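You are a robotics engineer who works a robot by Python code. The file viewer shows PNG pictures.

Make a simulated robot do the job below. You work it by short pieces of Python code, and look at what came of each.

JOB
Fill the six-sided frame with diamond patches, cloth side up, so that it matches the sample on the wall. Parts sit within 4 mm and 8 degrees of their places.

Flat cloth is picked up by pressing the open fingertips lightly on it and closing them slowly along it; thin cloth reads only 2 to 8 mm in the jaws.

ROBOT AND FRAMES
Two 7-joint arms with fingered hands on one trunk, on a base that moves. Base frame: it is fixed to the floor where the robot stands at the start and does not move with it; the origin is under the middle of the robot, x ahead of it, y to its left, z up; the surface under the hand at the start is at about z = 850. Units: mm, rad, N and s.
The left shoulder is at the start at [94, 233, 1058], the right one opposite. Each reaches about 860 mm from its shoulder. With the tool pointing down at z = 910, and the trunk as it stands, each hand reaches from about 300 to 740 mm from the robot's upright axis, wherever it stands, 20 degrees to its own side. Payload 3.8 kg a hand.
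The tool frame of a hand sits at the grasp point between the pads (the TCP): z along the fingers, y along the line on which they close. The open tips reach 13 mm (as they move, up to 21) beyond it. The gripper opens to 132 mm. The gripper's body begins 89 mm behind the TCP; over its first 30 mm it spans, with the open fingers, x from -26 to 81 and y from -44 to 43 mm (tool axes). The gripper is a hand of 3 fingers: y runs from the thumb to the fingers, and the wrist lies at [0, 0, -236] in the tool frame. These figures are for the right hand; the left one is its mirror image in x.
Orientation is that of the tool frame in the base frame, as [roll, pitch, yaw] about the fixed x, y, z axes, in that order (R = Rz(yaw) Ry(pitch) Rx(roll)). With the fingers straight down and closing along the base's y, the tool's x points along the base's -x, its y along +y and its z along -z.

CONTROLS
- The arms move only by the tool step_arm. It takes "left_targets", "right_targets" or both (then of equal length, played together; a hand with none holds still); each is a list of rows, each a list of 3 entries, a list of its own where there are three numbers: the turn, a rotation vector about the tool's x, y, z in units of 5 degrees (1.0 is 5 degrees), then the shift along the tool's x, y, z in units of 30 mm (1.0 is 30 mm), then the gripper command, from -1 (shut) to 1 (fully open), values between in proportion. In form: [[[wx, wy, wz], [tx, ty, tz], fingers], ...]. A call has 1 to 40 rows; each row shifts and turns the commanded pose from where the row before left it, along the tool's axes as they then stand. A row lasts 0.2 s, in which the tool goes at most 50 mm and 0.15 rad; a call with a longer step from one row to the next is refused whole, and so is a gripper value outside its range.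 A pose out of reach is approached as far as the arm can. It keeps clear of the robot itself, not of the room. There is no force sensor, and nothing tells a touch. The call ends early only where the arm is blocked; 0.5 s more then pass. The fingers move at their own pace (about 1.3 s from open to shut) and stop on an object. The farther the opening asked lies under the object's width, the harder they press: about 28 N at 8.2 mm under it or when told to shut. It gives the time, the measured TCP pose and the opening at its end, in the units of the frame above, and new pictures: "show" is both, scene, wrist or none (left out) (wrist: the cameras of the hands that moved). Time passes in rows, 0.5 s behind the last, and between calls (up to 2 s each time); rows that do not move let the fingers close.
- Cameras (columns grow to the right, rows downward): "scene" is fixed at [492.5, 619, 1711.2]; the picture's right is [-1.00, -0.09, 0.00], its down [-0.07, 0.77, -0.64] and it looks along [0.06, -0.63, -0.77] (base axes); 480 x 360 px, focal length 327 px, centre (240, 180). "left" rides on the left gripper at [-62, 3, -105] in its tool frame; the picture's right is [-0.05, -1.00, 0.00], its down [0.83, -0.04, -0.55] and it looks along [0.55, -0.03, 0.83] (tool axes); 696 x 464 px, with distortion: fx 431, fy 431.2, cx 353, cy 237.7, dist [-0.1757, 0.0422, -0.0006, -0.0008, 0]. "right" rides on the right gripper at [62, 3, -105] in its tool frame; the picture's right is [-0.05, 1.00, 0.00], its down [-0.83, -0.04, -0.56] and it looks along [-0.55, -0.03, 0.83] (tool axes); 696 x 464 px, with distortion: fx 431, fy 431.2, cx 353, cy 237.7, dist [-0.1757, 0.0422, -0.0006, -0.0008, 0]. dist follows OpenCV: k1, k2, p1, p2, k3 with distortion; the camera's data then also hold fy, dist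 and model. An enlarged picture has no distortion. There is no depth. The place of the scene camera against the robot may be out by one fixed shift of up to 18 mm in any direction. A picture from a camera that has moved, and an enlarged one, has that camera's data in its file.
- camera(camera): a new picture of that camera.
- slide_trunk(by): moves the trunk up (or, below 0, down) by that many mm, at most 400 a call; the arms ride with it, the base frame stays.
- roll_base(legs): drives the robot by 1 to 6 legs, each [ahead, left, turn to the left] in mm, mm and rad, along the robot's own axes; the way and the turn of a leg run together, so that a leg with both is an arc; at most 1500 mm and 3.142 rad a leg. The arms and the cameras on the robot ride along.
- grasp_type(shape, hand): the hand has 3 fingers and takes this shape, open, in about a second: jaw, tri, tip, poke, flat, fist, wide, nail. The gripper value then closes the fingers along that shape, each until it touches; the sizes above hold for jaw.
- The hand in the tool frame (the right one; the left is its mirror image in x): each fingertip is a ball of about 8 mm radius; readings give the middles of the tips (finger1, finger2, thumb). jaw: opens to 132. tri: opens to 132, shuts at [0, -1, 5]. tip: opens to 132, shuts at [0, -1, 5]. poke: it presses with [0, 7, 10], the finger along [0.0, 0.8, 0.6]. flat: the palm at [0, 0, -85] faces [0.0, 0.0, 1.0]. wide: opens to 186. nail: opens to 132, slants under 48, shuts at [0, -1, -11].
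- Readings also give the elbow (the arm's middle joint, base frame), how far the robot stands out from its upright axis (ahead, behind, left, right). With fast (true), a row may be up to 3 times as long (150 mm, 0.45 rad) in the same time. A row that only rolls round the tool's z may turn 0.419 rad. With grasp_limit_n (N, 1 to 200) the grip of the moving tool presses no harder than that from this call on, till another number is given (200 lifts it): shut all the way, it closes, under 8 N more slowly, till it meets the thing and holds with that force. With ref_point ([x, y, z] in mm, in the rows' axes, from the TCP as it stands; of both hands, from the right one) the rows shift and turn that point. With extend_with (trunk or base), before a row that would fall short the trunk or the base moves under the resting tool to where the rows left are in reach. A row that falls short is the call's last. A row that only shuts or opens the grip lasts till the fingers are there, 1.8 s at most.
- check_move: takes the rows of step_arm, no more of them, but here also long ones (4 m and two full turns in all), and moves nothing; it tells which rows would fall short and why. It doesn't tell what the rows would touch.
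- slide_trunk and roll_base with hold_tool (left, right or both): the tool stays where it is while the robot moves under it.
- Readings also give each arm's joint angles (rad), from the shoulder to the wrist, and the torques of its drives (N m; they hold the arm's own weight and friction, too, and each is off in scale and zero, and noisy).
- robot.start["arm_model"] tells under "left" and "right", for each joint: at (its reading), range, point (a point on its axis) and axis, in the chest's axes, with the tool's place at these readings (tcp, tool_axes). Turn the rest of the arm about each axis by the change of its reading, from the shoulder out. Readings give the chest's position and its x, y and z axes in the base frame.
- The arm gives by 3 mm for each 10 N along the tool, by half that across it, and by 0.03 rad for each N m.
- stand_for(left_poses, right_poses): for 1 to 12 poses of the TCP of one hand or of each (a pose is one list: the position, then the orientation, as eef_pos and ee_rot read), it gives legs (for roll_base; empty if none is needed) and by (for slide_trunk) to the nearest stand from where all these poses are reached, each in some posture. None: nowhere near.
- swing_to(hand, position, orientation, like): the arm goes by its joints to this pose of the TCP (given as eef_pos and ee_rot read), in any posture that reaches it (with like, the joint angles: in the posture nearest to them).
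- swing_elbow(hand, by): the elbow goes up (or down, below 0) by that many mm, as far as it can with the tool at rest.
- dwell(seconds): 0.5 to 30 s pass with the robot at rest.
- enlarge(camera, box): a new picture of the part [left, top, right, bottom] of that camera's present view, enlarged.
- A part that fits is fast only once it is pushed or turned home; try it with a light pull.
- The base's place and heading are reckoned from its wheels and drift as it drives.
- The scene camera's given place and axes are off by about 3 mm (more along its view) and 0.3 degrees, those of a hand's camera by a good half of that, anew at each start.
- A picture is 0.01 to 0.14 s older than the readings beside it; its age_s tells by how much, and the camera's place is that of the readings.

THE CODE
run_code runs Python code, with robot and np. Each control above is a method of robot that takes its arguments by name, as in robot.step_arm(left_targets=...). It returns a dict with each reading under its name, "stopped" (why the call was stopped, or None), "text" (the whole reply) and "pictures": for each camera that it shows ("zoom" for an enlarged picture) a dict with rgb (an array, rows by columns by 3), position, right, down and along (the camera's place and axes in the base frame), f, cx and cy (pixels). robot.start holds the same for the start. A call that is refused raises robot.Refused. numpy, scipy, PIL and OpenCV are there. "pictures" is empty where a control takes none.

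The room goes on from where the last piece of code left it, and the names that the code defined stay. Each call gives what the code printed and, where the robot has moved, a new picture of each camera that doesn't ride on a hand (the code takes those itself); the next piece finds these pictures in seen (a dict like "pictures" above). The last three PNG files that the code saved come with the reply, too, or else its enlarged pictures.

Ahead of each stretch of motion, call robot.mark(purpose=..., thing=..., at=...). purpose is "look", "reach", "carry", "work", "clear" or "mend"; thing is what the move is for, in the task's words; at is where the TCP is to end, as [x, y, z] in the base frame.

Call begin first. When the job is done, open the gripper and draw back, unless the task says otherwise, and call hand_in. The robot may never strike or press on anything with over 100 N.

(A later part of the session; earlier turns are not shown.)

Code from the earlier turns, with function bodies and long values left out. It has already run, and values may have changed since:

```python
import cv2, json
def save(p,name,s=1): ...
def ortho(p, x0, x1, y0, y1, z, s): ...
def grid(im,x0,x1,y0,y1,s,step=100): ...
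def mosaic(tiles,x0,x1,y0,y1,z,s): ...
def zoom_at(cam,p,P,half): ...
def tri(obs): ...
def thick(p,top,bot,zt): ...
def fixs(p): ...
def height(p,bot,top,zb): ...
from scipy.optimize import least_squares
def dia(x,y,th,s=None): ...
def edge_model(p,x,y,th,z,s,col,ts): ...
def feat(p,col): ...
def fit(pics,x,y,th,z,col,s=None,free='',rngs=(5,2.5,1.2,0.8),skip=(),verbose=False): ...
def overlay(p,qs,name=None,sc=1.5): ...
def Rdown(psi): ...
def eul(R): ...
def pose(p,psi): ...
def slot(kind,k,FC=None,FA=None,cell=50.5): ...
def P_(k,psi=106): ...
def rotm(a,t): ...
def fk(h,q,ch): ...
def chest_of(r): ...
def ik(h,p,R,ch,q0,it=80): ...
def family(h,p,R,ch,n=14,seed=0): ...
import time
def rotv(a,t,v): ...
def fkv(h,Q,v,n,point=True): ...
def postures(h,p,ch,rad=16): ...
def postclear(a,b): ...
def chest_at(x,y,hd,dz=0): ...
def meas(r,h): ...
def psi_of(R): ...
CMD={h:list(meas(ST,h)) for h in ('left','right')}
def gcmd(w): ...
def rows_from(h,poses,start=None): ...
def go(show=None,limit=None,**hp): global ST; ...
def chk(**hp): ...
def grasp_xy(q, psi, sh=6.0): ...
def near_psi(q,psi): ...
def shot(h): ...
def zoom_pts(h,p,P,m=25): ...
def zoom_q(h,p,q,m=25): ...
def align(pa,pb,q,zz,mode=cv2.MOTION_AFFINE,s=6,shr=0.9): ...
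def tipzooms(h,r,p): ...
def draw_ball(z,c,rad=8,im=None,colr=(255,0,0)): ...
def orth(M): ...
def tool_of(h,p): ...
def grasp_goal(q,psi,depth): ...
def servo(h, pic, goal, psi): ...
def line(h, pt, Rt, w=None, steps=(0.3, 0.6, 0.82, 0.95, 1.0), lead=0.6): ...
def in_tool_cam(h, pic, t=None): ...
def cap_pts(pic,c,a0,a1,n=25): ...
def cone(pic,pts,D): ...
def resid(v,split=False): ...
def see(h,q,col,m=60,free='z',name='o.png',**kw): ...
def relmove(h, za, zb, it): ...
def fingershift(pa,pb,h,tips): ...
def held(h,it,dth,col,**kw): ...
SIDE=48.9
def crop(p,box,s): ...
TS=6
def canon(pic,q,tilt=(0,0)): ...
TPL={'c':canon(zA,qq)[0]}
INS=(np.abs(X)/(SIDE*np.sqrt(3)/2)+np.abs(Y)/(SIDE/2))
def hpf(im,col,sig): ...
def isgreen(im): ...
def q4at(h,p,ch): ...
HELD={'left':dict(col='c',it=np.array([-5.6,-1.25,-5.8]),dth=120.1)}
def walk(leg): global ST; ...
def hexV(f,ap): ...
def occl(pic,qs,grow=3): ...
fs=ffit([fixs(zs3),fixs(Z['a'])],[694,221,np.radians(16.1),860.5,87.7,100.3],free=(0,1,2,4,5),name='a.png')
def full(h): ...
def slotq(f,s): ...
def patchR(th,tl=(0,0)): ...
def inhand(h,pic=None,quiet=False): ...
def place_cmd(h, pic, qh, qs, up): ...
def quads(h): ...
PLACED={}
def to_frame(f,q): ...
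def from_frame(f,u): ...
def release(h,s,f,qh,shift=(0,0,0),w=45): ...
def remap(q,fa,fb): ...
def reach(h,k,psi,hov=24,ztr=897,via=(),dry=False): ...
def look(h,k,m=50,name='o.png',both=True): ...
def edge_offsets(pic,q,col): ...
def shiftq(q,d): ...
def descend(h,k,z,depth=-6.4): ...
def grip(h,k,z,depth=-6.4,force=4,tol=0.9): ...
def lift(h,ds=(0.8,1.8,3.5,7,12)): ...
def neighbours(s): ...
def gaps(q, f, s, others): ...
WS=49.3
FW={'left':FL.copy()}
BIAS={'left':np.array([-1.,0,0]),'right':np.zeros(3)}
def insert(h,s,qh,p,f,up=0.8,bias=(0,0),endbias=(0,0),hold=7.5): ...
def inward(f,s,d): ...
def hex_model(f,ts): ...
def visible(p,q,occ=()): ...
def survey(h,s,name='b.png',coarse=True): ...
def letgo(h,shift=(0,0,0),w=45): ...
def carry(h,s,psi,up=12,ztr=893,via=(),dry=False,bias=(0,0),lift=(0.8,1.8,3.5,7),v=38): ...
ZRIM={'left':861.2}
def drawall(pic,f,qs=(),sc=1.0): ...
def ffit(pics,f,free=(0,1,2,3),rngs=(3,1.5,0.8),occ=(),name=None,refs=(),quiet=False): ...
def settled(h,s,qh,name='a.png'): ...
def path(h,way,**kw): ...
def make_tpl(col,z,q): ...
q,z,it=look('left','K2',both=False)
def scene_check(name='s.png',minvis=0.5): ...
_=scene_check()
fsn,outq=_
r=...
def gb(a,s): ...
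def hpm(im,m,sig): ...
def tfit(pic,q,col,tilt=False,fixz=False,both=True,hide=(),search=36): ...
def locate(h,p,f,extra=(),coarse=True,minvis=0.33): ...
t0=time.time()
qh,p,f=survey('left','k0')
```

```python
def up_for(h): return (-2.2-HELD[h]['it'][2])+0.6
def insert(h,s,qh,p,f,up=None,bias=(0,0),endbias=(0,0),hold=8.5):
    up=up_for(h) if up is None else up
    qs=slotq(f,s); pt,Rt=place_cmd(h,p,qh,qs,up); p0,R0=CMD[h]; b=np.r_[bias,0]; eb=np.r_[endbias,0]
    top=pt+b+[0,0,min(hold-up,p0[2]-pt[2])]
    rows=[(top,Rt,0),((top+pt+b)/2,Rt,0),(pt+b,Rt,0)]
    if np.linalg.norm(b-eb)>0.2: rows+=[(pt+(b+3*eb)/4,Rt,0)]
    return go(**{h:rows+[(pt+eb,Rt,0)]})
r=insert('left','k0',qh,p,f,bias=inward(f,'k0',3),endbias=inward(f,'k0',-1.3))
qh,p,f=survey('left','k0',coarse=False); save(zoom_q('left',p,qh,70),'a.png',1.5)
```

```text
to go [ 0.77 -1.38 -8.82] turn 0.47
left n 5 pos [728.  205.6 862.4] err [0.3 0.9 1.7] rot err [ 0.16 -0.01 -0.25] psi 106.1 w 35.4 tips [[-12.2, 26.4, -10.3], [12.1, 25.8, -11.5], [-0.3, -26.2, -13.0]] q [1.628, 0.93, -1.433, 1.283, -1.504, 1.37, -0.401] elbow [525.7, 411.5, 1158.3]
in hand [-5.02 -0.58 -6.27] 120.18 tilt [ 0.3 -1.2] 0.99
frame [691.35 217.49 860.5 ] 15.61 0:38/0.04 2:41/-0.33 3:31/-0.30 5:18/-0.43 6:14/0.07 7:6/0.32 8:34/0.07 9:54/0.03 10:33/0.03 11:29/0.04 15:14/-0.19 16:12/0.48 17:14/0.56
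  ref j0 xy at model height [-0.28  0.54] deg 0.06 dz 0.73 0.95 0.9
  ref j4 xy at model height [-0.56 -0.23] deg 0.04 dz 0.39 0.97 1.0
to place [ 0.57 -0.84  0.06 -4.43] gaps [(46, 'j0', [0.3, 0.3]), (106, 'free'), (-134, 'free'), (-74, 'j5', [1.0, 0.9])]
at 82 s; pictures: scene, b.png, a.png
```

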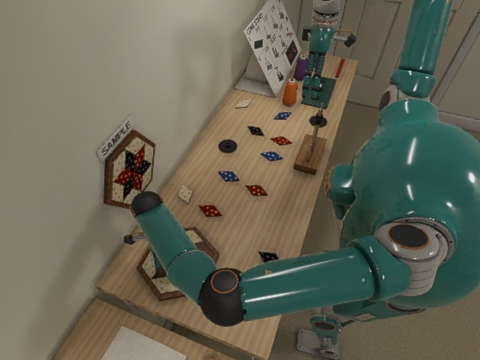

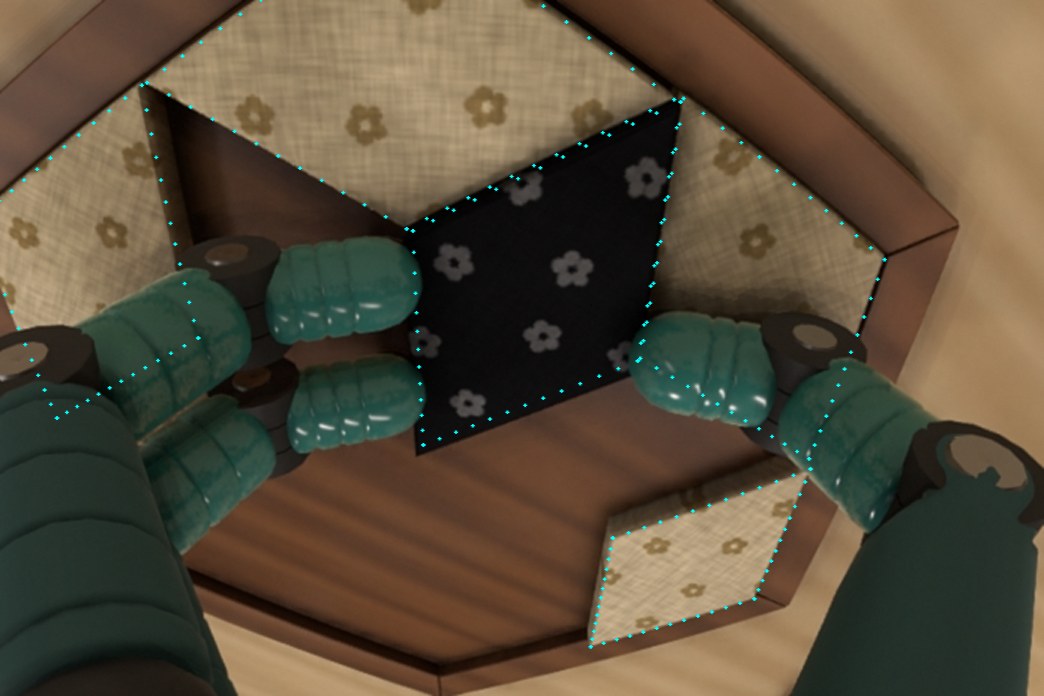

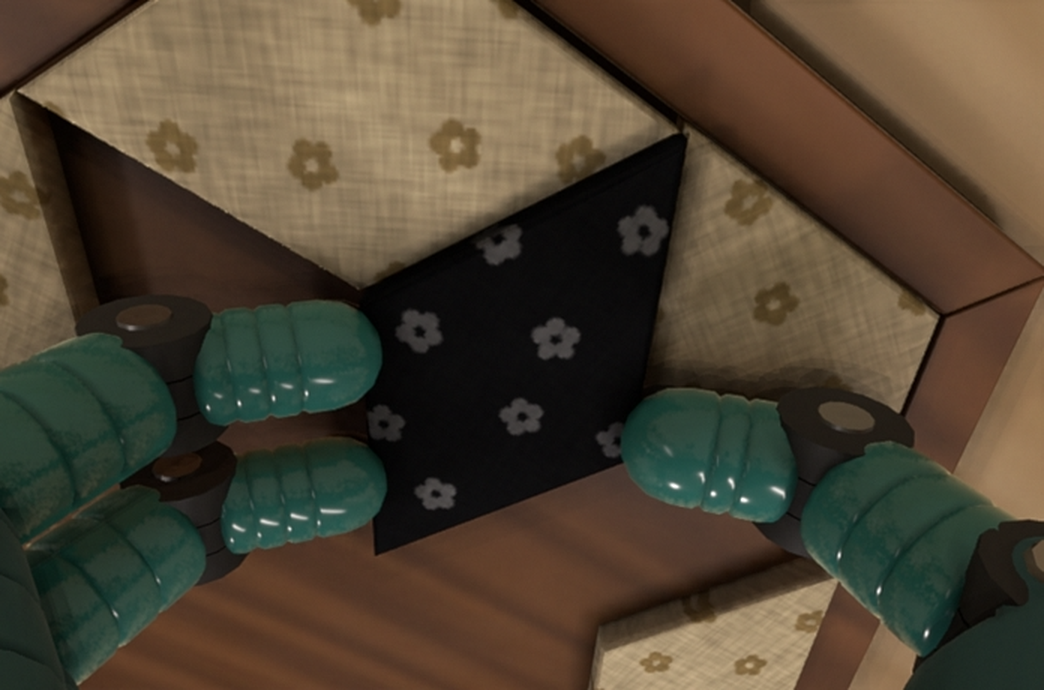

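```python
d=(slotq(f,'k0')-qh)[:2]+inward(f,'k0',-1.2); print(d)
r=letgo('left',(d[0],d[1],0.2)); f,q=settled('left','k0',qh+[d[0],d[1],0,-4.3,0])
```

```text
[ 1.73 -1.14]
left n 2 pos [729.9 205.1 863. ] err [0.4 1.5 2.1] rot err [ 0.16 -0.01 -0.25] psi 106.1 w 42.6 tips [[-11.9, 29.4, -10.6], [12.3, 29.4, -11.4], [-0.3, -31.9, -12.9]] q [1.63, 0.923, -1.433, 1.271, -1.503, 1.372, -0.408] elbow [523.4, 408.9, 1159.2]
frame [691.35 217.21 860.6 ] 15.54 0:39/0.00 2:42/-0.38 3:31/-0.24 5:20/0.14 6:15/-0.03 8:36/0.11 9:54/0.09 10:33/-0.06 11:31/-0.27 15:14/-0.15 16:12/0.44 17:14/0.36
  ref j0 xy at model height [0.49 1.11] deg 0.43 dz 0.52 0.96 0.94
  ref j4 xy at model height [-0.5  -0.18] deg 0.14 dz 0.41 0.97 1.0
placed k0 off (x,y,deg,z) [ 0.43  0.7  -0.09  0.13] tilt [-0.1  0. ] 0.99 gaps [(45, 'j0', [-0.3, -0.3]), (105, 'free'), (-135, 'free'), (-75, 'j5', [0.7, 0.5])]
at 83 s; pictures: scene, a.png
```

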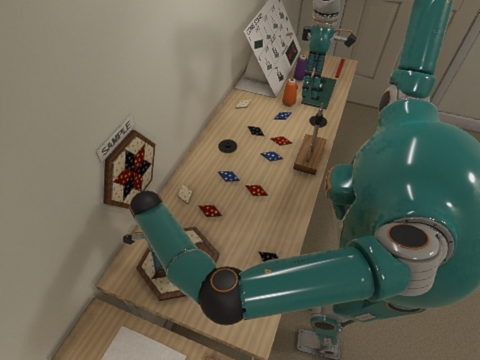

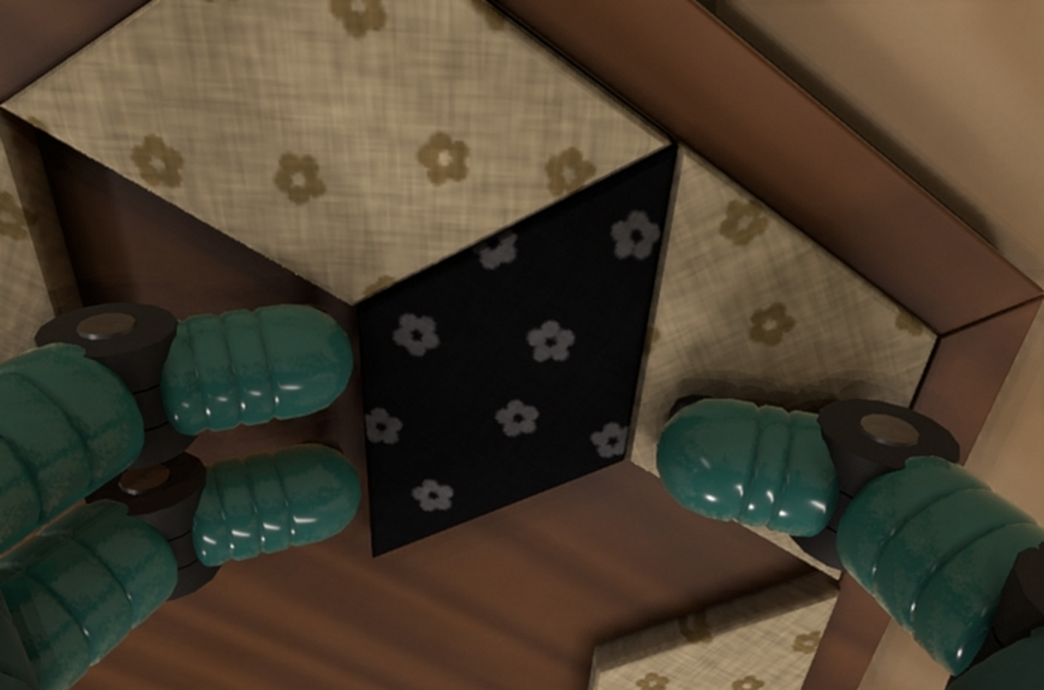

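```python
r=reach('left','R1',100)
q,z,it=look('left','R1',name=None)
make_tpl('r',z,q)
q,z,it=look('left','R1',both=False)
r=descend('left','R1',z,depth=-6.5)
q,z,it=look('left','R1',both=False)
print(fit(z,*q[:4],'r',s=49.4,free='z',rngs=(2,1,0.6)))
fsn,outq=scene_check()
```

```text
10 rows: every row is in reach
left fingertips at the last pose, as now bent (base frame): [[629.0, 69.0, 891.0], [605.0, 64.0, 892.0], [628.0, 5.0, 894.0]]
left n 10 pos [621.3  35.9 880.7] err [-0.3 -0.3  0.2] rot err [ 0.18 -0.14  0.07] psi 99.8 w 49.3 tips [[-12.2, 32.0, -9.7], [12.0, 31.7, -10.6], [0.2, -33.3, -12.2]] q [1.751, 0.663, -1.447, 1.485, -1.541, 1.396, -0.014] elbow [537.0, 316.5, 1166.2]
R1 [627.38  40.46 855.1 ] -20.4 (0.04, 118) in tool [-5.61  0.22 24.25] psi-th 120.27
template r [626.84  40.35  -0.36 854.95  48.9 ] (0.03, 118)
R1 [626.85  40.34 854.94] -20.4 1.0 in tool [-5.06  0.19 24.41] psi-th 120.26
left n 4 pos [620.6  38.2 850.4] err [0.  1.1 0.8] rot err [ 0.14 -0.07 -0.07] psi 99.6 w 49.3 tips [[-12.2, 32.0, -9.7], [12.0, 31.7, -10.6], [0.2, -33.3, -12.2]] q [1.703, 0.648, -1.468, 1.475, -1.574, 1.353, -0.024] elbow [537.1, 319.0, 1151.5]
R1 [627.66  38.99 855.69] -20.4 0.99 in tool [-6.58 -1.64 -5.98] psi-th 119.88
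(array([627.76,  39.02,  -0.35, 854.77,  49.4 ]), (0.03, 118))
frame [694.08 221.07 860.5 ] 16.01 1:24/-0.12 2:27/0.04 4:1/-0.50 10:45/-0.32 11:48/0.04 12:12/0.13 13:14/0.38 14:14/-0.28 17:14/0.09
j1 0.96 off place [ 0.55 -0.97  0.01] vs hand cam [0.23 0.11] 0.11
j0 0.96 off place [-0.09  0.58  0.26] vs hand cam [1.03 0.65] 0.31
j5 0.95 off place [0.85 1.12 0.12] vs hand cam [ 0.6  -0.24] 0.07
j4 0.95 off place [ 0.59 -0.37  0.4 ] vs hand cam [0.28 0.01] -0.02
k0 0.98 off place [ 0.99  0.48 -0.16] vs hand cam [ 0.57 -0.23] -0.07
at 87 s; pictures: scene, o.png, s.png
```

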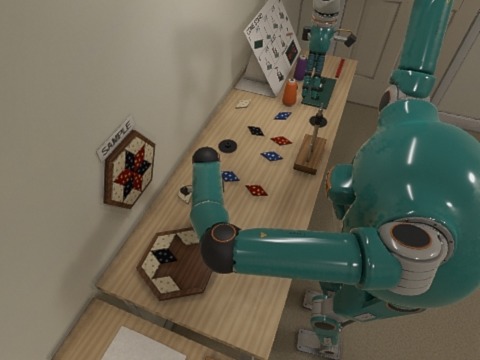

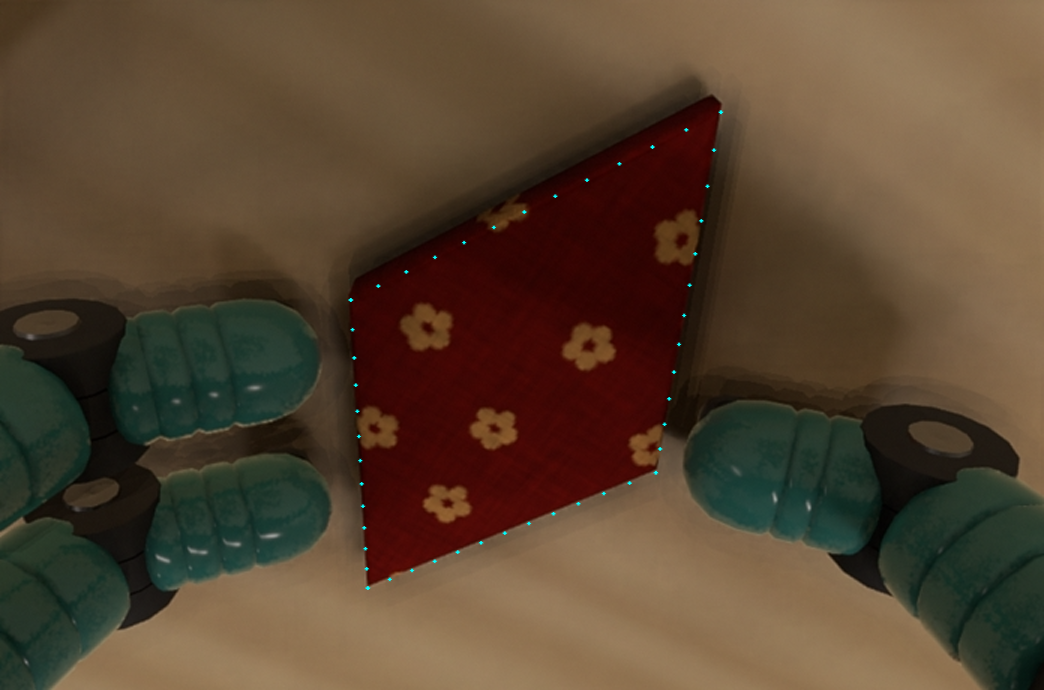

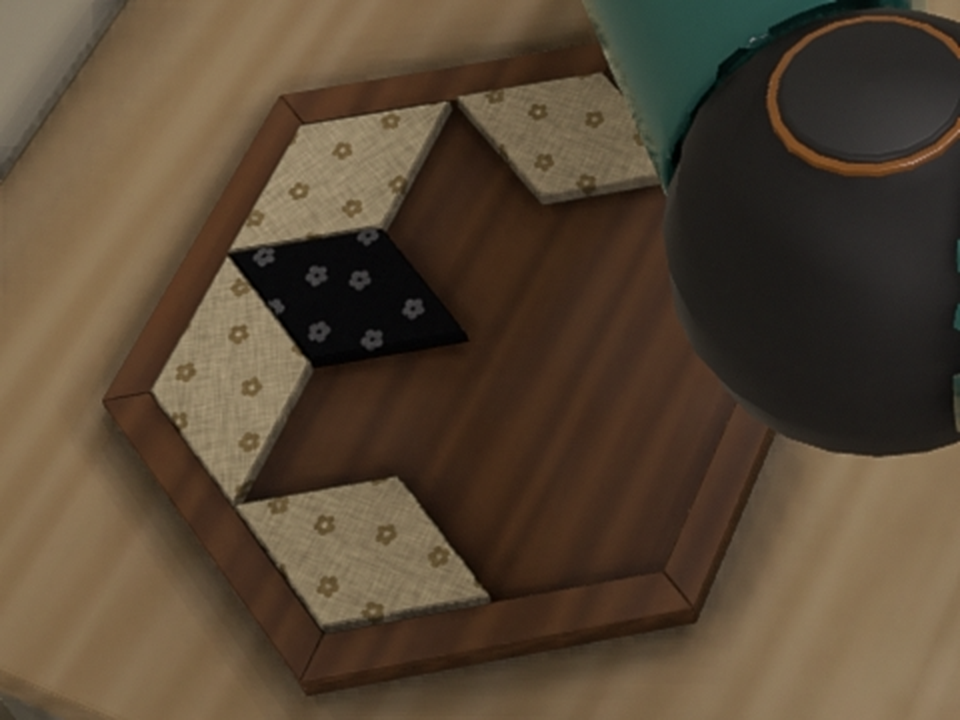

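```python
FS=np.array([694.2,221.3,np.radians(16.02),860.5,88.1,101.04])
def scene_update(name='s.png',upd=True):
    zsn=fixs(robot.enlarge(camera='scene',box=[132,222,226,304])['pictures']['zoom']); out={}
    for k,(col,u) in list(PLACED.items()):
        q0=from_frame(FS,u); q,cc,_=tfit(zsn,q0,col,fixz=True,both=False,search=18); d=q-slotq(FS,k); d[2]=np.degrees((d[2]+np.pi/2)%np.pi-np.pi/2)
        ok=cc>0.9 and np.linalg.norm((q-q0)[:2])<3
        if ok and upd: PLACED[k]=(col,to_frame(FS,q))
        print(k,cc,'off place',d[:3],'change',(q-q0)[:2],'' if ok else 'NOT USED')
    if name: save(zsn,name,2)
    return zsn
_slotq=slotq; TGT={}
def slotq(f,s): return from_frame(f,TGT[s]) if s in TGT else _slotq(f,s)
def plan(s,want=0.9):
    f=FS; oth={k:from_frame(f,v[1]) for k,v in PLACED.items()}; q0=_slotq(f,s)
    def G(v):
        q=q0+[v[0],v[1],v[2],0,0]; V=dia(q[0],q[1],q[2],WS); out=[]
        for i,g in enumerate(gaps_raw(q,f,oth)):
            if g[1]!='free': out+=list(g[2])
        return np.array(out)
    r=least_squares(lambda v:np.r_[np.exp(-(G(v)-want)/0.6),0.35*v[0],0.35*v[1],25*v[2]],[0,0,0.],x_scale=[1,1,.02]); q=q0+[*r.x,0,0]
    TGT[s]=to_frame(f,q); print('target',s,'shift',r.x[:2],np.degrees(r.x[2]).round(2),gaps(q,f,s,oth))
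def gaps_raw(q,f,others):
    V=dia(q[0],q[1],q[2],WS); out=[]
    for i in range(4):
        a,b=V[i],V[(i+1)%4]; m=(a+b)/2; e=(b-a)/np.linalg.norm(b-a); n=np.array([e[1],-e[0]]); best=('free',None)
        for j in range(6):
            an=f[2]+np.radians(30+60*j); nn=np.array([np.cos(an),np.sin(an)])
            if nn@n>0.9 and 87.9-(m-f[:2])@nn<8: best=('rim',np.array([87.9-(x-f[:2])@nn for x in (a,b)]))
        for nm,o in others.items():
            W=dia(o[0],o[1],o[2],WS)
            for j in range(4):
                c,d=W[j],W[(j+1)%4]
                if np.linalg.norm((c+d)/2-m)<10:
                    ee=(d-c)/np.linalg.norm(d-c); nn=np.array([ee[1],-ee[0]]); best=(nm,np.array([(x-c)@nn for x in (a,b)]))
        out.append((n,)+best)
    return out
def gaps(q,f,s,others): return [(int(round(np.degrees(np.arctan2(n[1],n[0])))),nm)+(() if g is None else (np.round(g,1).tolist(),)) for n,nm,g in gaps_raw(q,f,others)]
_=scene_update(None); plan('k5')
FW['left']=np.array([691.1,216.9,np.radians(15.65),860.6,88.1,101.1]); BIAS['left']=np.array([-0.8,-0.5,-1.2])
r=grip('left','R1',z,force=7.5)
if r['left_grip_width']<36.9:
    r=carry('left','k5',46,up=11)
    qh,p,f=survey('left','k5')
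```

```text
j1 0.96 off place [ 0.43 -1.2   0.01] change [ 0.11 -0.12] 
j0 0.96 off place [-0.21  0.34  0.25] change [0.9  0.41] 
j5 0.95 off place [0.72 0.88 0.11] change [ 0.47 -0.47] 
j4 0.95 off place [ 0.45 -0.6   0.39] change [ 0.14 -0.22] 
k0 0.98 off place [ 0.87  0.24 -0.17] change [ 0.44 -0.47] 
target k5 shift [-0.16  0.59] 0.25 [(-14, 'j5', [2.0, 2.1]), (46, 'k0', [1.7, 2.0]), (166, 'free'), (-134, 'j4', [1.8, 1.6])]
left n 1 pos [619.5  37.4 852.1] err [-1.1  0.3  2.5] rot err [ 0.27 -0.05 -0.07] psi 99.6 w 35.0 tips [[-12.1, 24.9, -11.0], [11.2, 25.1, -11.0], [0.2, -27.5, -12.1]] q [1.705, 0.648, -1.466, 1.475, -1.574, 1.354, -0.023] elbow [536.6, 317.7, 1150.0]
R1 [627.26  39.36 857.46] -20.5 0.99 in tool [-6.83 -1.32 -5.29] psi-th 120.06
15 rows: every row is in reach
left fingertips at the last pose, as now bent (base frame): [[725.0, 191.0, 880.0], [707.0, 207.0, 880.0], [679.0, 161.0, 881.0]]
left n 15 pos [700.6 180.5 869.5] err [2.6 0.2 1.5] rot err [0.01 0.15 0.07] psi 46.0 w 34.6 tips [[-12.1, 24.9, -11.0], [11.9, 25.4, -10.4], [0.2, -27.5, -12.1]] q [1.635, 0.941, -1.429, 1.421, -1.522, 1.367, -1.314] elbow [525.8, 416.1, 1164.6]
in hand [-6.85 -1.02 -4.3 ] 119.93 tilt [ 1.2 -1.2] 0.99
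frame [691.39 216.68 860.64] 15.63 1:24/0.24 2:55/-0.37 3:18/0.08 4:16/0.26 6:6/-0.01 7:35/0.01 8:54/0.04 9:33/-0.05 10:29/0.10 11:15/-0.07 14:14/-0.19 15:14/0.31 16:14/0.20
  ref j5 xy at model height [-0.01  0.63] deg 0.12 dz 0.39 0.94 0.87
  ref k0 xy at model height [-0.06  0.73] deg 0.1 dz -0.16 0.85 0.4
to place [-1.55 -0.52 -0.25 -8.88] gaps [(-14, 'j5', [0.5, 0.8]), (46, 'k0', [0.2, 0.7]), (166, 'free'), (-134, 'j4', [3.2, 3.2])]
at 91 s; pictures: scene, b.png
```

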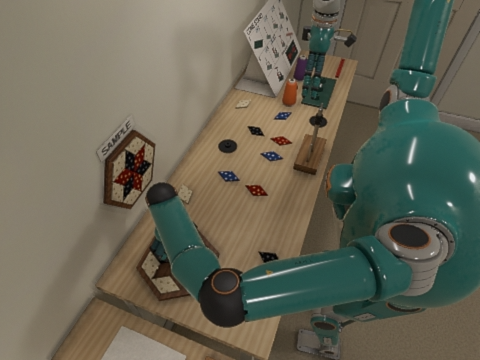

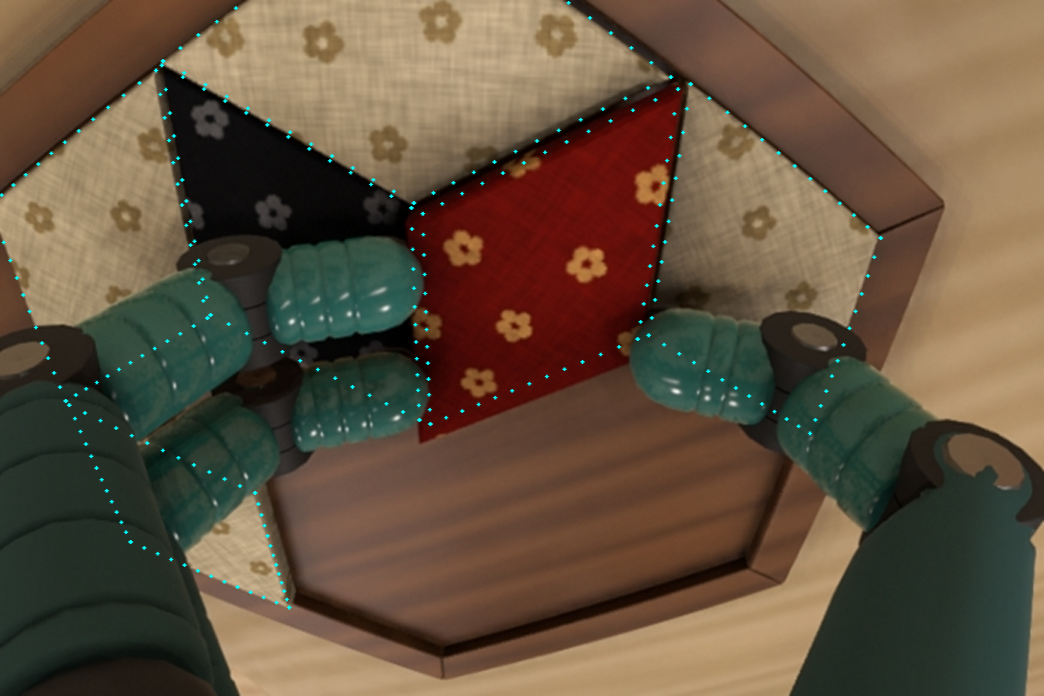

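```python
def up_for(h): return (-2.2-HELD[h]['it'][2])+0.9
r=insert('left','k5',qh,p,f,hold=8.9)
qh,p,f=survey('left','k5',coarse=False)
```

```text
to go [-1.55 -0.52 -5.88] turn -0.25
left n 4 pos [696.5 180.6 864.1] err [-0.1  0.7  1.9] rot err [-0.15 -0.15  0.08] psi 45.7 w 34.7 tips [[-12.7, 26.3, -10.0], [11.9, 25.4, -10.4], [0.2, -28.2, -12.8]] q [1.635, 0.935, -1.443, 1.445, -1.557, 1.36, -1.285] elbow [520.6, 409.1, 1163.5]
in hand [-6.86 -0.67 -4.46] 119.94 tilt [ 0.8 -0.5] 0.99
frame [691.1  217.12 860.32] 15.73 1:23/0.32 2:55/-0.40 3:20/0.02 4:15/0.25 6:8/0.09 7:34/-0.03 8:54/0.08 9:33/-0.04 10:27/0.13 11:11/-0.08 14:14/-0.12 15:14/0.38 16:14/0.20
  ref j5 xy at model height [-0.01  0.64] deg 0.11 dz 0.41 0.96 0.82
  ref k0 xy at model height [-0.04  0.7 ] deg 0.22 dz -0.15 0.82 0.4
to place [ 0.75 -0.09  0.06 -3.48] gaps [(-14, 'j5', [2.8, 2.8]), (46, 'k0', [2.2, 2.5]), (166, 'free'), (-134, 'j4', [1.3, 1.1])]
at 93 s; pictures: scene, b.png
```

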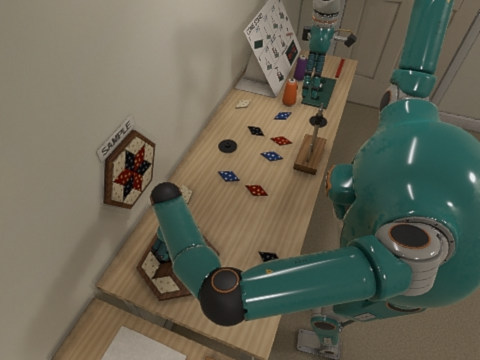

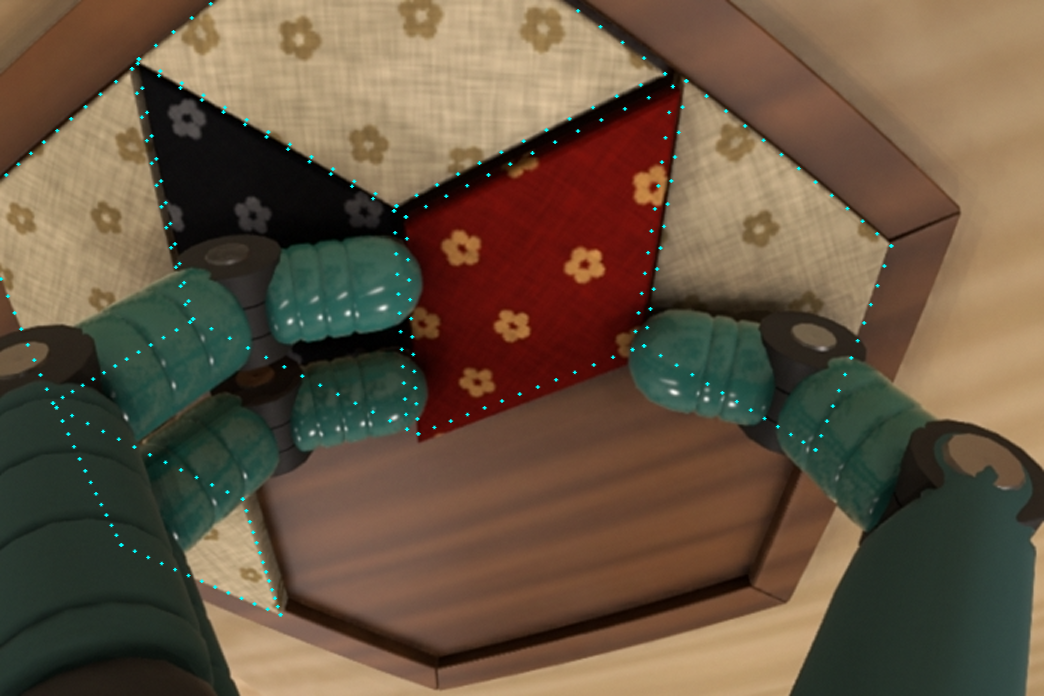

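```python
r=letgo('left',(1.6,-0.4,0.1)); f,q=settled('left','k5',qh+[1.6,-0.4,0,-3.4,0])
if abs(q[3]-(f[3]+3.1))<1.2:
    r=reach('left','R2',36)
    q,z,it=look('left','R2',name=None)
    r=descend('left','R2',z,depth=-6.8)
    q,z,it=look('left','R2',both=False)
    _=scene_update()
```

```text
left n 2 pos [698.6 180.9 864.6] err [0.4 1.4 2.3] rot err [-0.15 -0.15  0.08] psi 45.7 w 44.6 tips [[-11.9, 31.6, -10.0], [11.8, 31.3, -9.7], [0.1, -32.1, -11.5]] q [1.637, 0.932, -1.443, 1.436, -1.557, 1.361, -1.29] elbow [524.5, 412.6, 1164.7]
frame [692.37 217.45 861.42] 15.64 1:20/0.32 2:55/-0.41 3:22/0.00 4:16/0.27 6:12/0.14 7:39/-0.03 8:54/0.04 9:34/0.03 10:28/0.11 11:14/-0.06 14:14/-0.13 15:14/0.40 16:14/0.40
  ref j1 xy at model height [-0.51  1.09] deg 0.23 dz -0.45 0.86 0.37
  ref j5 xy at model height [-0.11  0.65] deg 0.08 dz 0.59 0.97 0.87
  ref k0 xy at model height [0.1  1.22] deg 0.23 dz 0.2 0.85 0.37
placed k5 off (x,y,deg,z) [ 0.26  0.31 -0.41  0.01] tilt [ 0. -0.] 0.99 gaps [(-15, 'j5', [2.1, 1.8]), (45, 'k0', [1.4, 1.4]), (165, 'free'), (-135, 'j4', [2.3, 1.8])]
13 rows: every row is in reach
left fingertips at the last pose, as now bent (base frame): [[524.0, -52.0, 891.0], [509.0, -33.0, 891.0], [465.0, -80.0, 893.0]]
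left n 13 pos [491.5 -62.7 881.8] err [ 1.2 -0.7  1.3] rot err [ 0.12 -0.17 -0.14] psi 36.2 w 48.9 tips [[-12.0, 32.2, -11.0], [11.8, 31.9, -11.1], [-0.8, -33.5, -12.2]] q [1.81, 0.393, -1.435, 1.613, -1.583, 1.419, -0.721] elbow [524.7, 228.7, 1165.1]
R2 [487.51 -53.45 856.14] -24.0 0.99 in tool [ 9.3  -0.23 25.01] psi-th 60.1
left n 4 pos [491.3 -59.  849.1] err [ 2.4 -0.1  0.4] rot err [ 0.27  0.11 -0.04] psi 36.1 w 48.9 tips [[-12.0, 32.2, -11.0], [11.8, 31.9, -11.1], [-0.8, -33.5, -12.2]] q [1.759, 0.38, -1.471, 1.602, -1.628, 1.377, -0.724] elbow [527.6, 232.6, 1147.2]
R2 [487.33 -53.71 856.22] -24.1 0.99 in tool [ 5.93 -0.84 -7.27] psi-th 60.09
j1 0.96 off place [ 0.44 -1.2  -0.  ] change [ 0. -0.] 
j0 0.95 off place [-0.19  0.38  0.13] change [0.02 0.04] 
j5 0.96 off place [0.72 0.88 0.11] change [-0. -0.] 
j4 0.95 off place [ 0.36 -0.62  0.43] change [-0.09 -0.02] 
k0 0.98 off place [ 1.17  0.6  -0.01] change [0.3  0.36] 
k5 0.98 off place [ 0.62 -0.34 -0.4 ] change [ 0.36 -0.65]
at 98 s; pictures: scene, a.png, o.png, s.png
```

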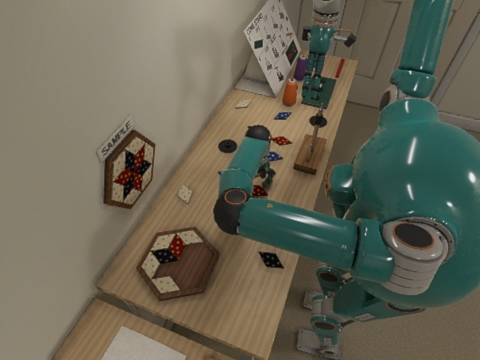

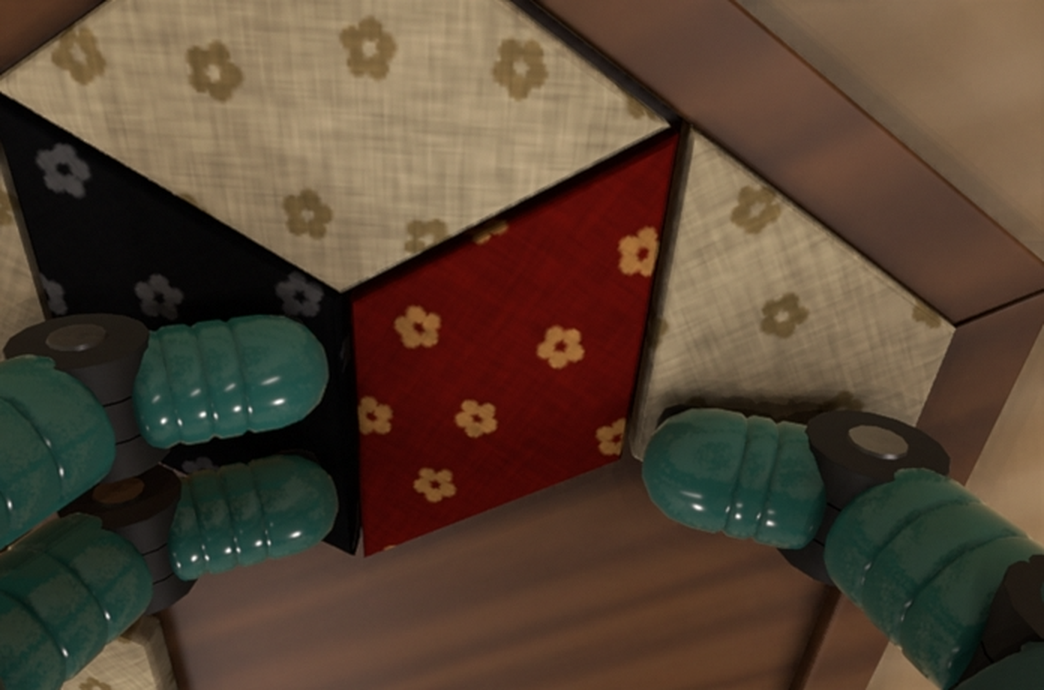

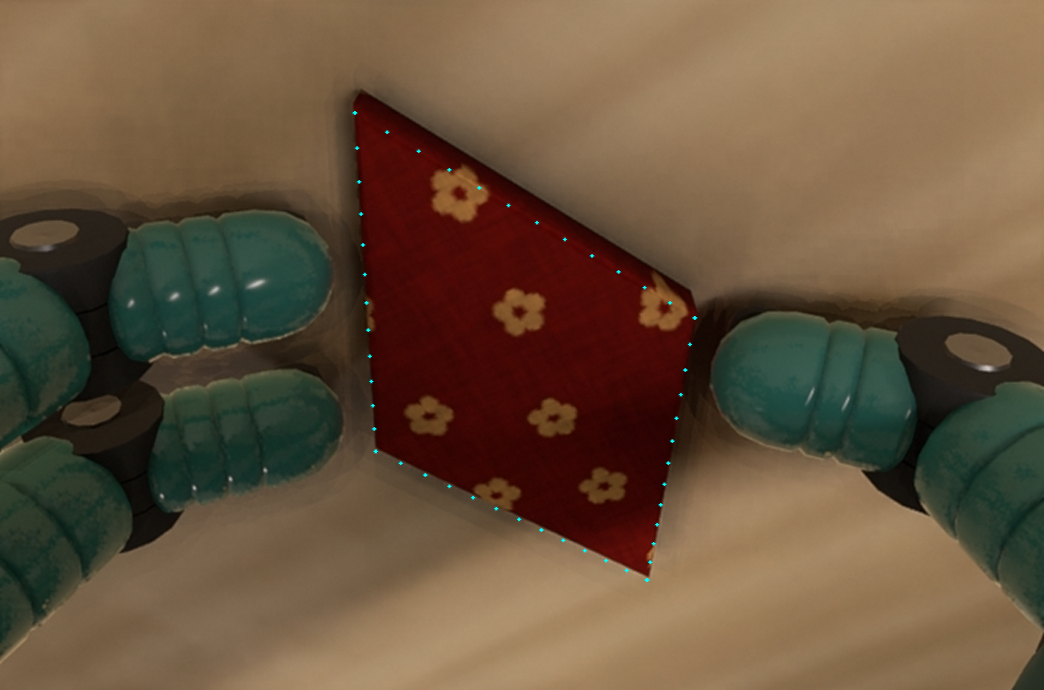

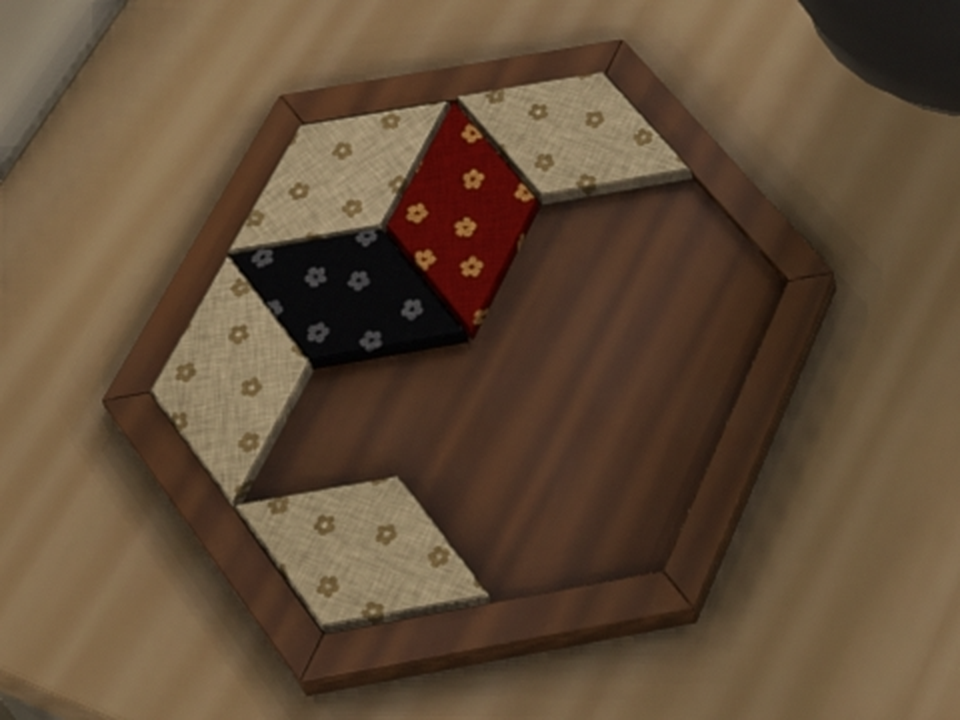

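```python
FS=np.array([694.4,220.75,np.radians(16.02),860.5,88.1,101.04])
_=scene_update(None); plan('k1')
def survey(h,s,name='b.png',coarse=True):
    qh,p,z=inhand(h); f,sq=locate(h,p,FW[h],extra=[qh],coarse=coarse); FW[h]=f
    # lean on what this picture shows of the patches next to the place
    ds=[];ws=[]
    for k,(q2,cc,vis) in sq.items():
        if k in neighbours(s):
            q0=from_frame(f,PLACED[k][1]); o=p['position']; c=o+(np.r_[q2[:2],q2[3]]-o)*(q0[3]-o[2])/(q2[3]-o[2]); ds.append(c[:2]-q0[:2]); ws.append(vis)
    f=f.copy()
    if ds: f[:2]+=np.array(ws)@np.array(ds)/(sum(ws)+0.4)
    oth={k:from_frame(f,v[1]) for k,v in PLACED.items()}
    d=slotq(f,s)-qh; d[2]=np.degrees((d[2]+np.pi/2)%np.pi-np.pi/2); print('to place',d[:4],'gaps',gaps(qh,f,s,oth))
    if name: overlay(p,list(oth.values())+[slotq(f,s)],name)
    return qh,p,f
FW['left']=np.array([691.2,216.9,np.radians(15.65),860.6,88.1,101.1]); BIAS['left']=np.array([-1.5,-0.5,-1.0])
r=grip('left','R2',z,depth=-6.8,force=7.5)
if r['left_grip_width']<36.9:
    r=carry('left','k1',106,up=11)
    qh,p,f=survey('left','k1')
```

```text
j1 0.96 off place [ 0.24 -0.65 -0.01] change [-0.2   0.55] 
j0 0.95 off place [-0.39  0.93  0.12] change [-0.2   0.55] 
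j5 0.95 off place [0.52 1.44 0.11] change [-0.2   0.55] 
j4 0.95 off place [ 0.16 -0.07  0.42] change [-0.2   0.55] 
k0 0.98 off place [ 0.97  1.16 -0.01] change [-0.2   0.55] 
k5 0.98 off place [ 0.42  0.21 -0.4 ] change [-0.2   0.54] 
target k1 shift [-1.35 -0.31] -0.38 [(106, 'j1', [0.8, 0.5]), (166, 'free'), (-74, 'k0', [0.8, 0.5]), (-14, 'j0', [2.0, 1.6])]
left n 1 pos [491.4 -58.7 849.4] err [2.5 0.2 0.7] rot err [ 0.27  0.11 -0.04] psi 36.1 w 37.1 tips [[-11.3, 26.3, -10.3], [11.3, 26.0, -10.7], [0.8, -28.4, -12.4]] q [1.759, 0.382, -1.471, 1.602, -1.627, 1.379, -0.724] elbow [527.6, 232.6, 1147.2]
R2 [486.91 -54.1  856.23] -24.2 0.99 in tool [ 5.76 -1.7  -7.  ] psi-th 60.23
at 99 s; pictures: scene, 464_zoom.png, 467_zoom.png
```

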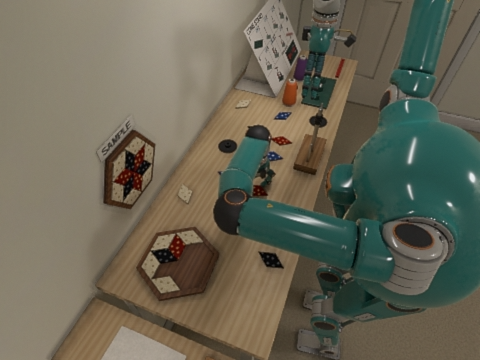

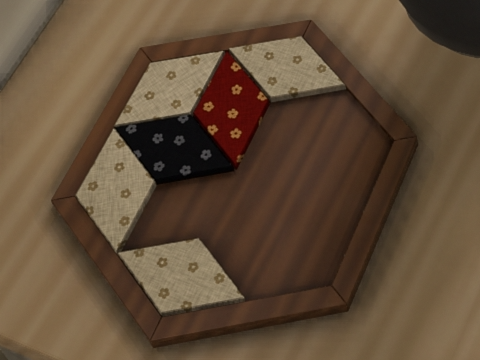

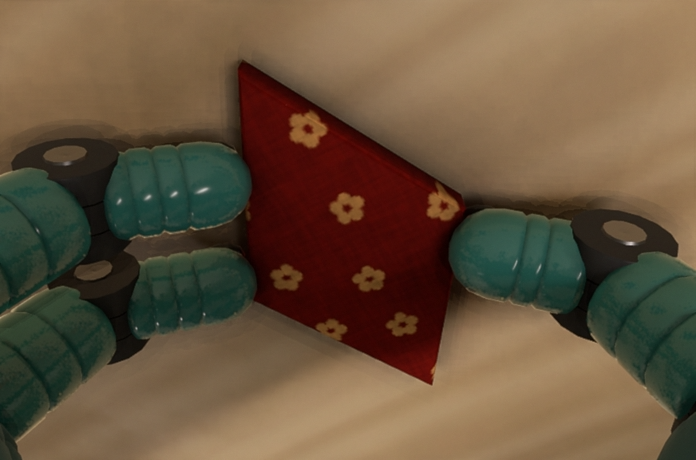

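```python
def plan(s,want=1.1):
    f=FS; oth={k:from_frame(f,v[1]) for k,v in PLACED.items()}; q0=_slotq(f,s)
    def G(v): return np.concatenate([g for n,nm,g in gaps_raw(q0+[v[0],v[1],v[2],0,0],f,oth) if g is not None])
    r=least_squares(lambda v:np.r_[G(v)-want,0.25*v[0],0.25*v[1],5*v[2]],[0,0,0.],x_scale=[1,1,.02]); q=q0+[*r.x,0,0]
    TGT[s]=to_frame(f,q); print('target',s,'shift',r.x[:2],np.degrees(r.x[2]).round(2),gaps(q,f,s,oth))
plan('k1')
r=lift('left',ds=(0.6,1.2,1.8,2.6,4,7,12))
if r['left_grip_width']>33:
    r=carry('left','k1',106,up=11,lift=())
    qh,p,f=survey('left','k1')
```

```text
target k1 shift [-0.52 -0.07] -0.34 [(106, 'j1', [0.7, 0.5]), (166, 'free'), (-74, 'k0', [0.8, 0.5]), (-14, 'j0', [1.3, 0.9])]
left n 7 pos [488.1 -58.1 861. ] err [-0.8  0.8  0.3] rot err [ 0.27  0.11 -0.04] psi 36.1 w 35.7 tips [[-11.6, 25.0, -11.6], [11.4, 25.0, -11.5], [-0.1, -28.1, -11.5]] q [1.775, 0.393, -1.456, 1.621, -1.611, 1.395, -0.716] elbow [528.5, 233.0, 1150.6]
in hand [ 5.79 -0.93 -4.79] 60.17 tilt [-0.4 -0.6] 0.99
16 rows: every row is in reach
left fingertips at the last pose, as now bent (base frame): [[731.0, 278.0, 881.0], [708.0, 272.0, 881.0], [733.0, 224.0, 881.0]]
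left n 16 pos [726.3 251.8 870.1] err [1.1 1.5 1.2] rot err [ 0.11 -0.09 -0.27] psi 105.5 w 35.7 tips [[-11.6, 25.0, -11.6], [11.4, 25.0, -11.5], [-0.1, -28.1, -11.5]] q [1.609, 1.044, -1.435, 1.346, -1.491, 1.363, -0.466] elbow [512.4, 444.2, 1166.6]
in hand [ 5.64 -0.93 -4.77] 60.15 tilt [ 0.  -0.1] 0.99
frame [690.57 216.05 859.31] 15.8 1:11/0.43 2:56/-0.31 3:24/-0.03 5:22/-0.06 7:16/0.16 8:55/0.10 9:38/0.01 10:19/0.08 11:36/0.03 12:3/-0.13 13:1/-0.79 14:14/-0.63 15:14/0.01
  ref j0 xy at model height [-0.05 -0.06] deg -0.07 dz 0.65 0.92 1.0
  ref k0 xy at model height [-0.25 -0.27] deg -0.07 dz 0.24 0.89 0.49
  ref k5 xy at model height [-0.44 -0.38] deg -0.1 dz -0.06 0.93 0.54
to place [ -1.28  -1.32   0.44 -11.27] gaps [(105, 'j1', [0.1, -0.6]), (165, 'free'), (-75, 'k0', [2.0, 1.3]), (-15, 'j0', [0.5, -0.3])]
at 105 s; pictures: scene, a.png, b.png
```

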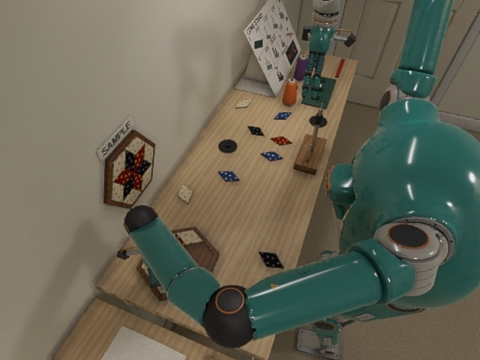

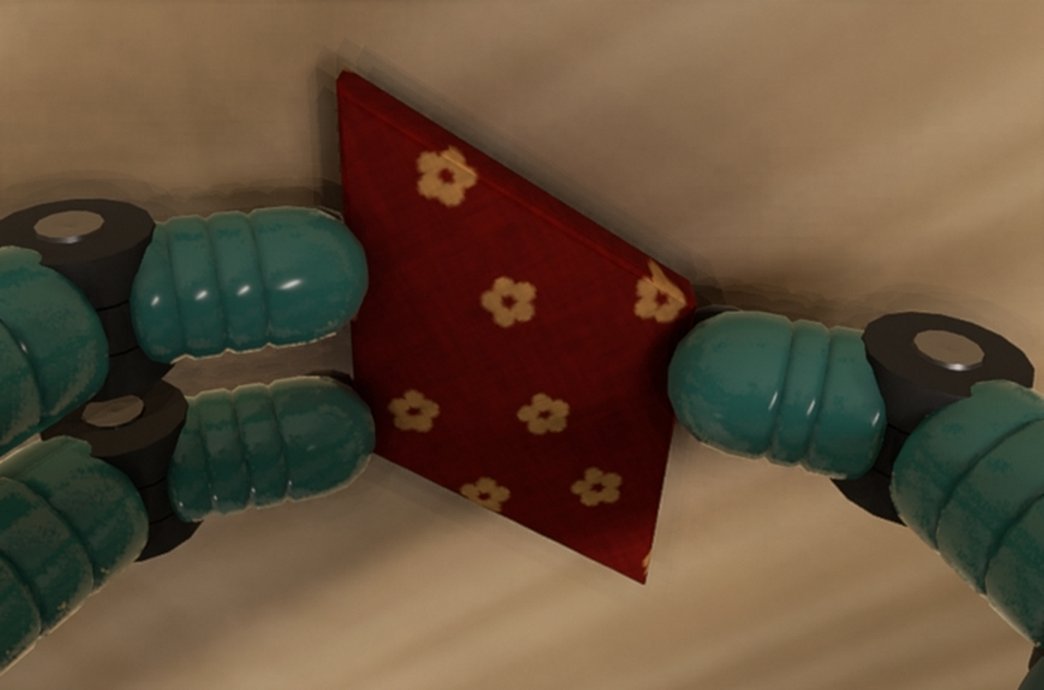

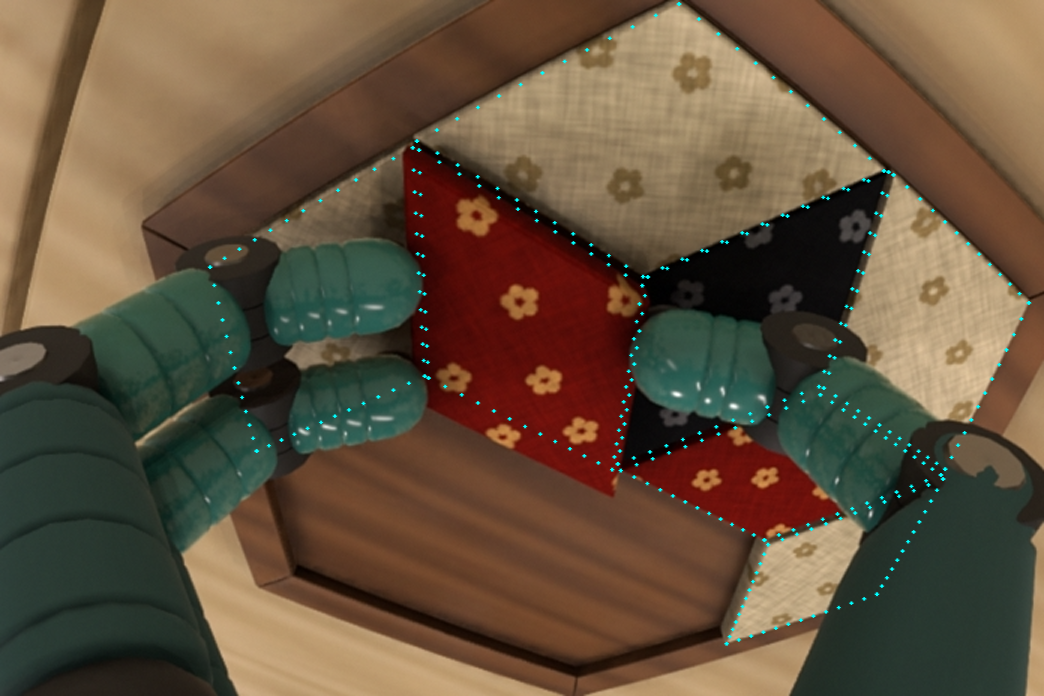

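```python
def plan(s,want=1.1):
    f=FS; oth={k:from_frame(f,v[1]) for k,v in PLACED.items()}; q0=_slotq(f,s)
    da=[((oth[k][2]-_slotq(f,k)[2]+np.pi/2)%np.pi-np.pi/2) for k in neighbours(s) if k in oth]; q0[2]+=np.sum(da)/(len(da)+1)
    def G(v): return np.concatenate([g for n,nm,g in gaps_raw(q0+[v[0],v[1],0,0,0],f,oth) if g is not None])
    r=least_squares(lambda v:np.r_[G(v)-want,0.25*v[0],0.25*v[1]],[0,0.]); q=q0+[*r.x,0,0,0]
    TGT[s]=to_frame(f,q); print('target',s,'shift',r.x[:2],gaps(q,f,s,oth))
plan('k1')
def align_at(h,s,qh,p,f,up,bias=(0,0)):
    pt,Rt=place_cmd(h,p,qh,slotq(f,s),up); pt=pt+np.r_[bias,0]; p0=CMD[h][0]
    return go(**{h:[(np.r_[pt[:2],p0[2]+0.7*(pt[2]-p0[2])],Rt,0),(pt,Rt,0)]})
ch_=np.array([np.cos(np.radians(195.7)),np.sin(np.radians(195.7))])
r=align_at('left','k1',qh,p,f,7.8,bias=0.8*ch_)
qh,p,f=survey('left','k1',coarse=False)
```

```text
target k1 shift [-0.44 -0.05] [(106, 'j1', [0.5, 0.5]), (166, 'free'), (-74, 'k0', [0.5, 0.5]), (-14, 'j0', [1.1, 1.0])]
to go [-1.2  -1.3  -3.47] turn 0.81
left n 2 pos [726.2 250.  867.7] err [3.  1.2 2.3] rot err [ 0.08 -0.09 -0.1 ] psi 106.3 w 35.7 tips [[-11.6, 25.0, -11.6], [11.4, 25.0, -11.5], [-0.1, -28.1, -11.5]] q [1.606, 1.04, -1.436, 1.351, -1.494, 1.356, -0.443] elbow [514.4, 446.3, 1170.7]
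in hand [ 5.64 -0.93 -4.78] 60.15 tilt [ 0.1 -0.1] 0.99
frame [690.25 216.54 861.18] 15.81 1:16/0.47 2:53/-0.33 3:24/-0.05 5:22/-0.02 7:16/0.12 8:55/0.07 9:38/-0.04 10:16/0.15 11:32/0.03 12:2/0.05 13:12/-0.74 14:14/-0.62 15:14/0.03
  ref j0 xy at model height [-0.06 -0.19] deg -0.06 dz 0.73 0.93 1.0
  ref k0 xy at model height [-0.28 -0.39] deg -0.12 dz 0.27 0.88 0.45
  ref k5 xy at model height [-0.5  -0.48] deg -0.13 dz 0.01 0.95 0.55
to place [ 0.39 -0.48 -0.16 -7.28] gaps [(106, 'j1', [-0.2, 0.0]), (166, 'free'), (-74, 'k0', [1.0, 1.2]), (-14, 'j0', [1.6, 1.6])]
at 105 s; pictures: scene, b.png
```

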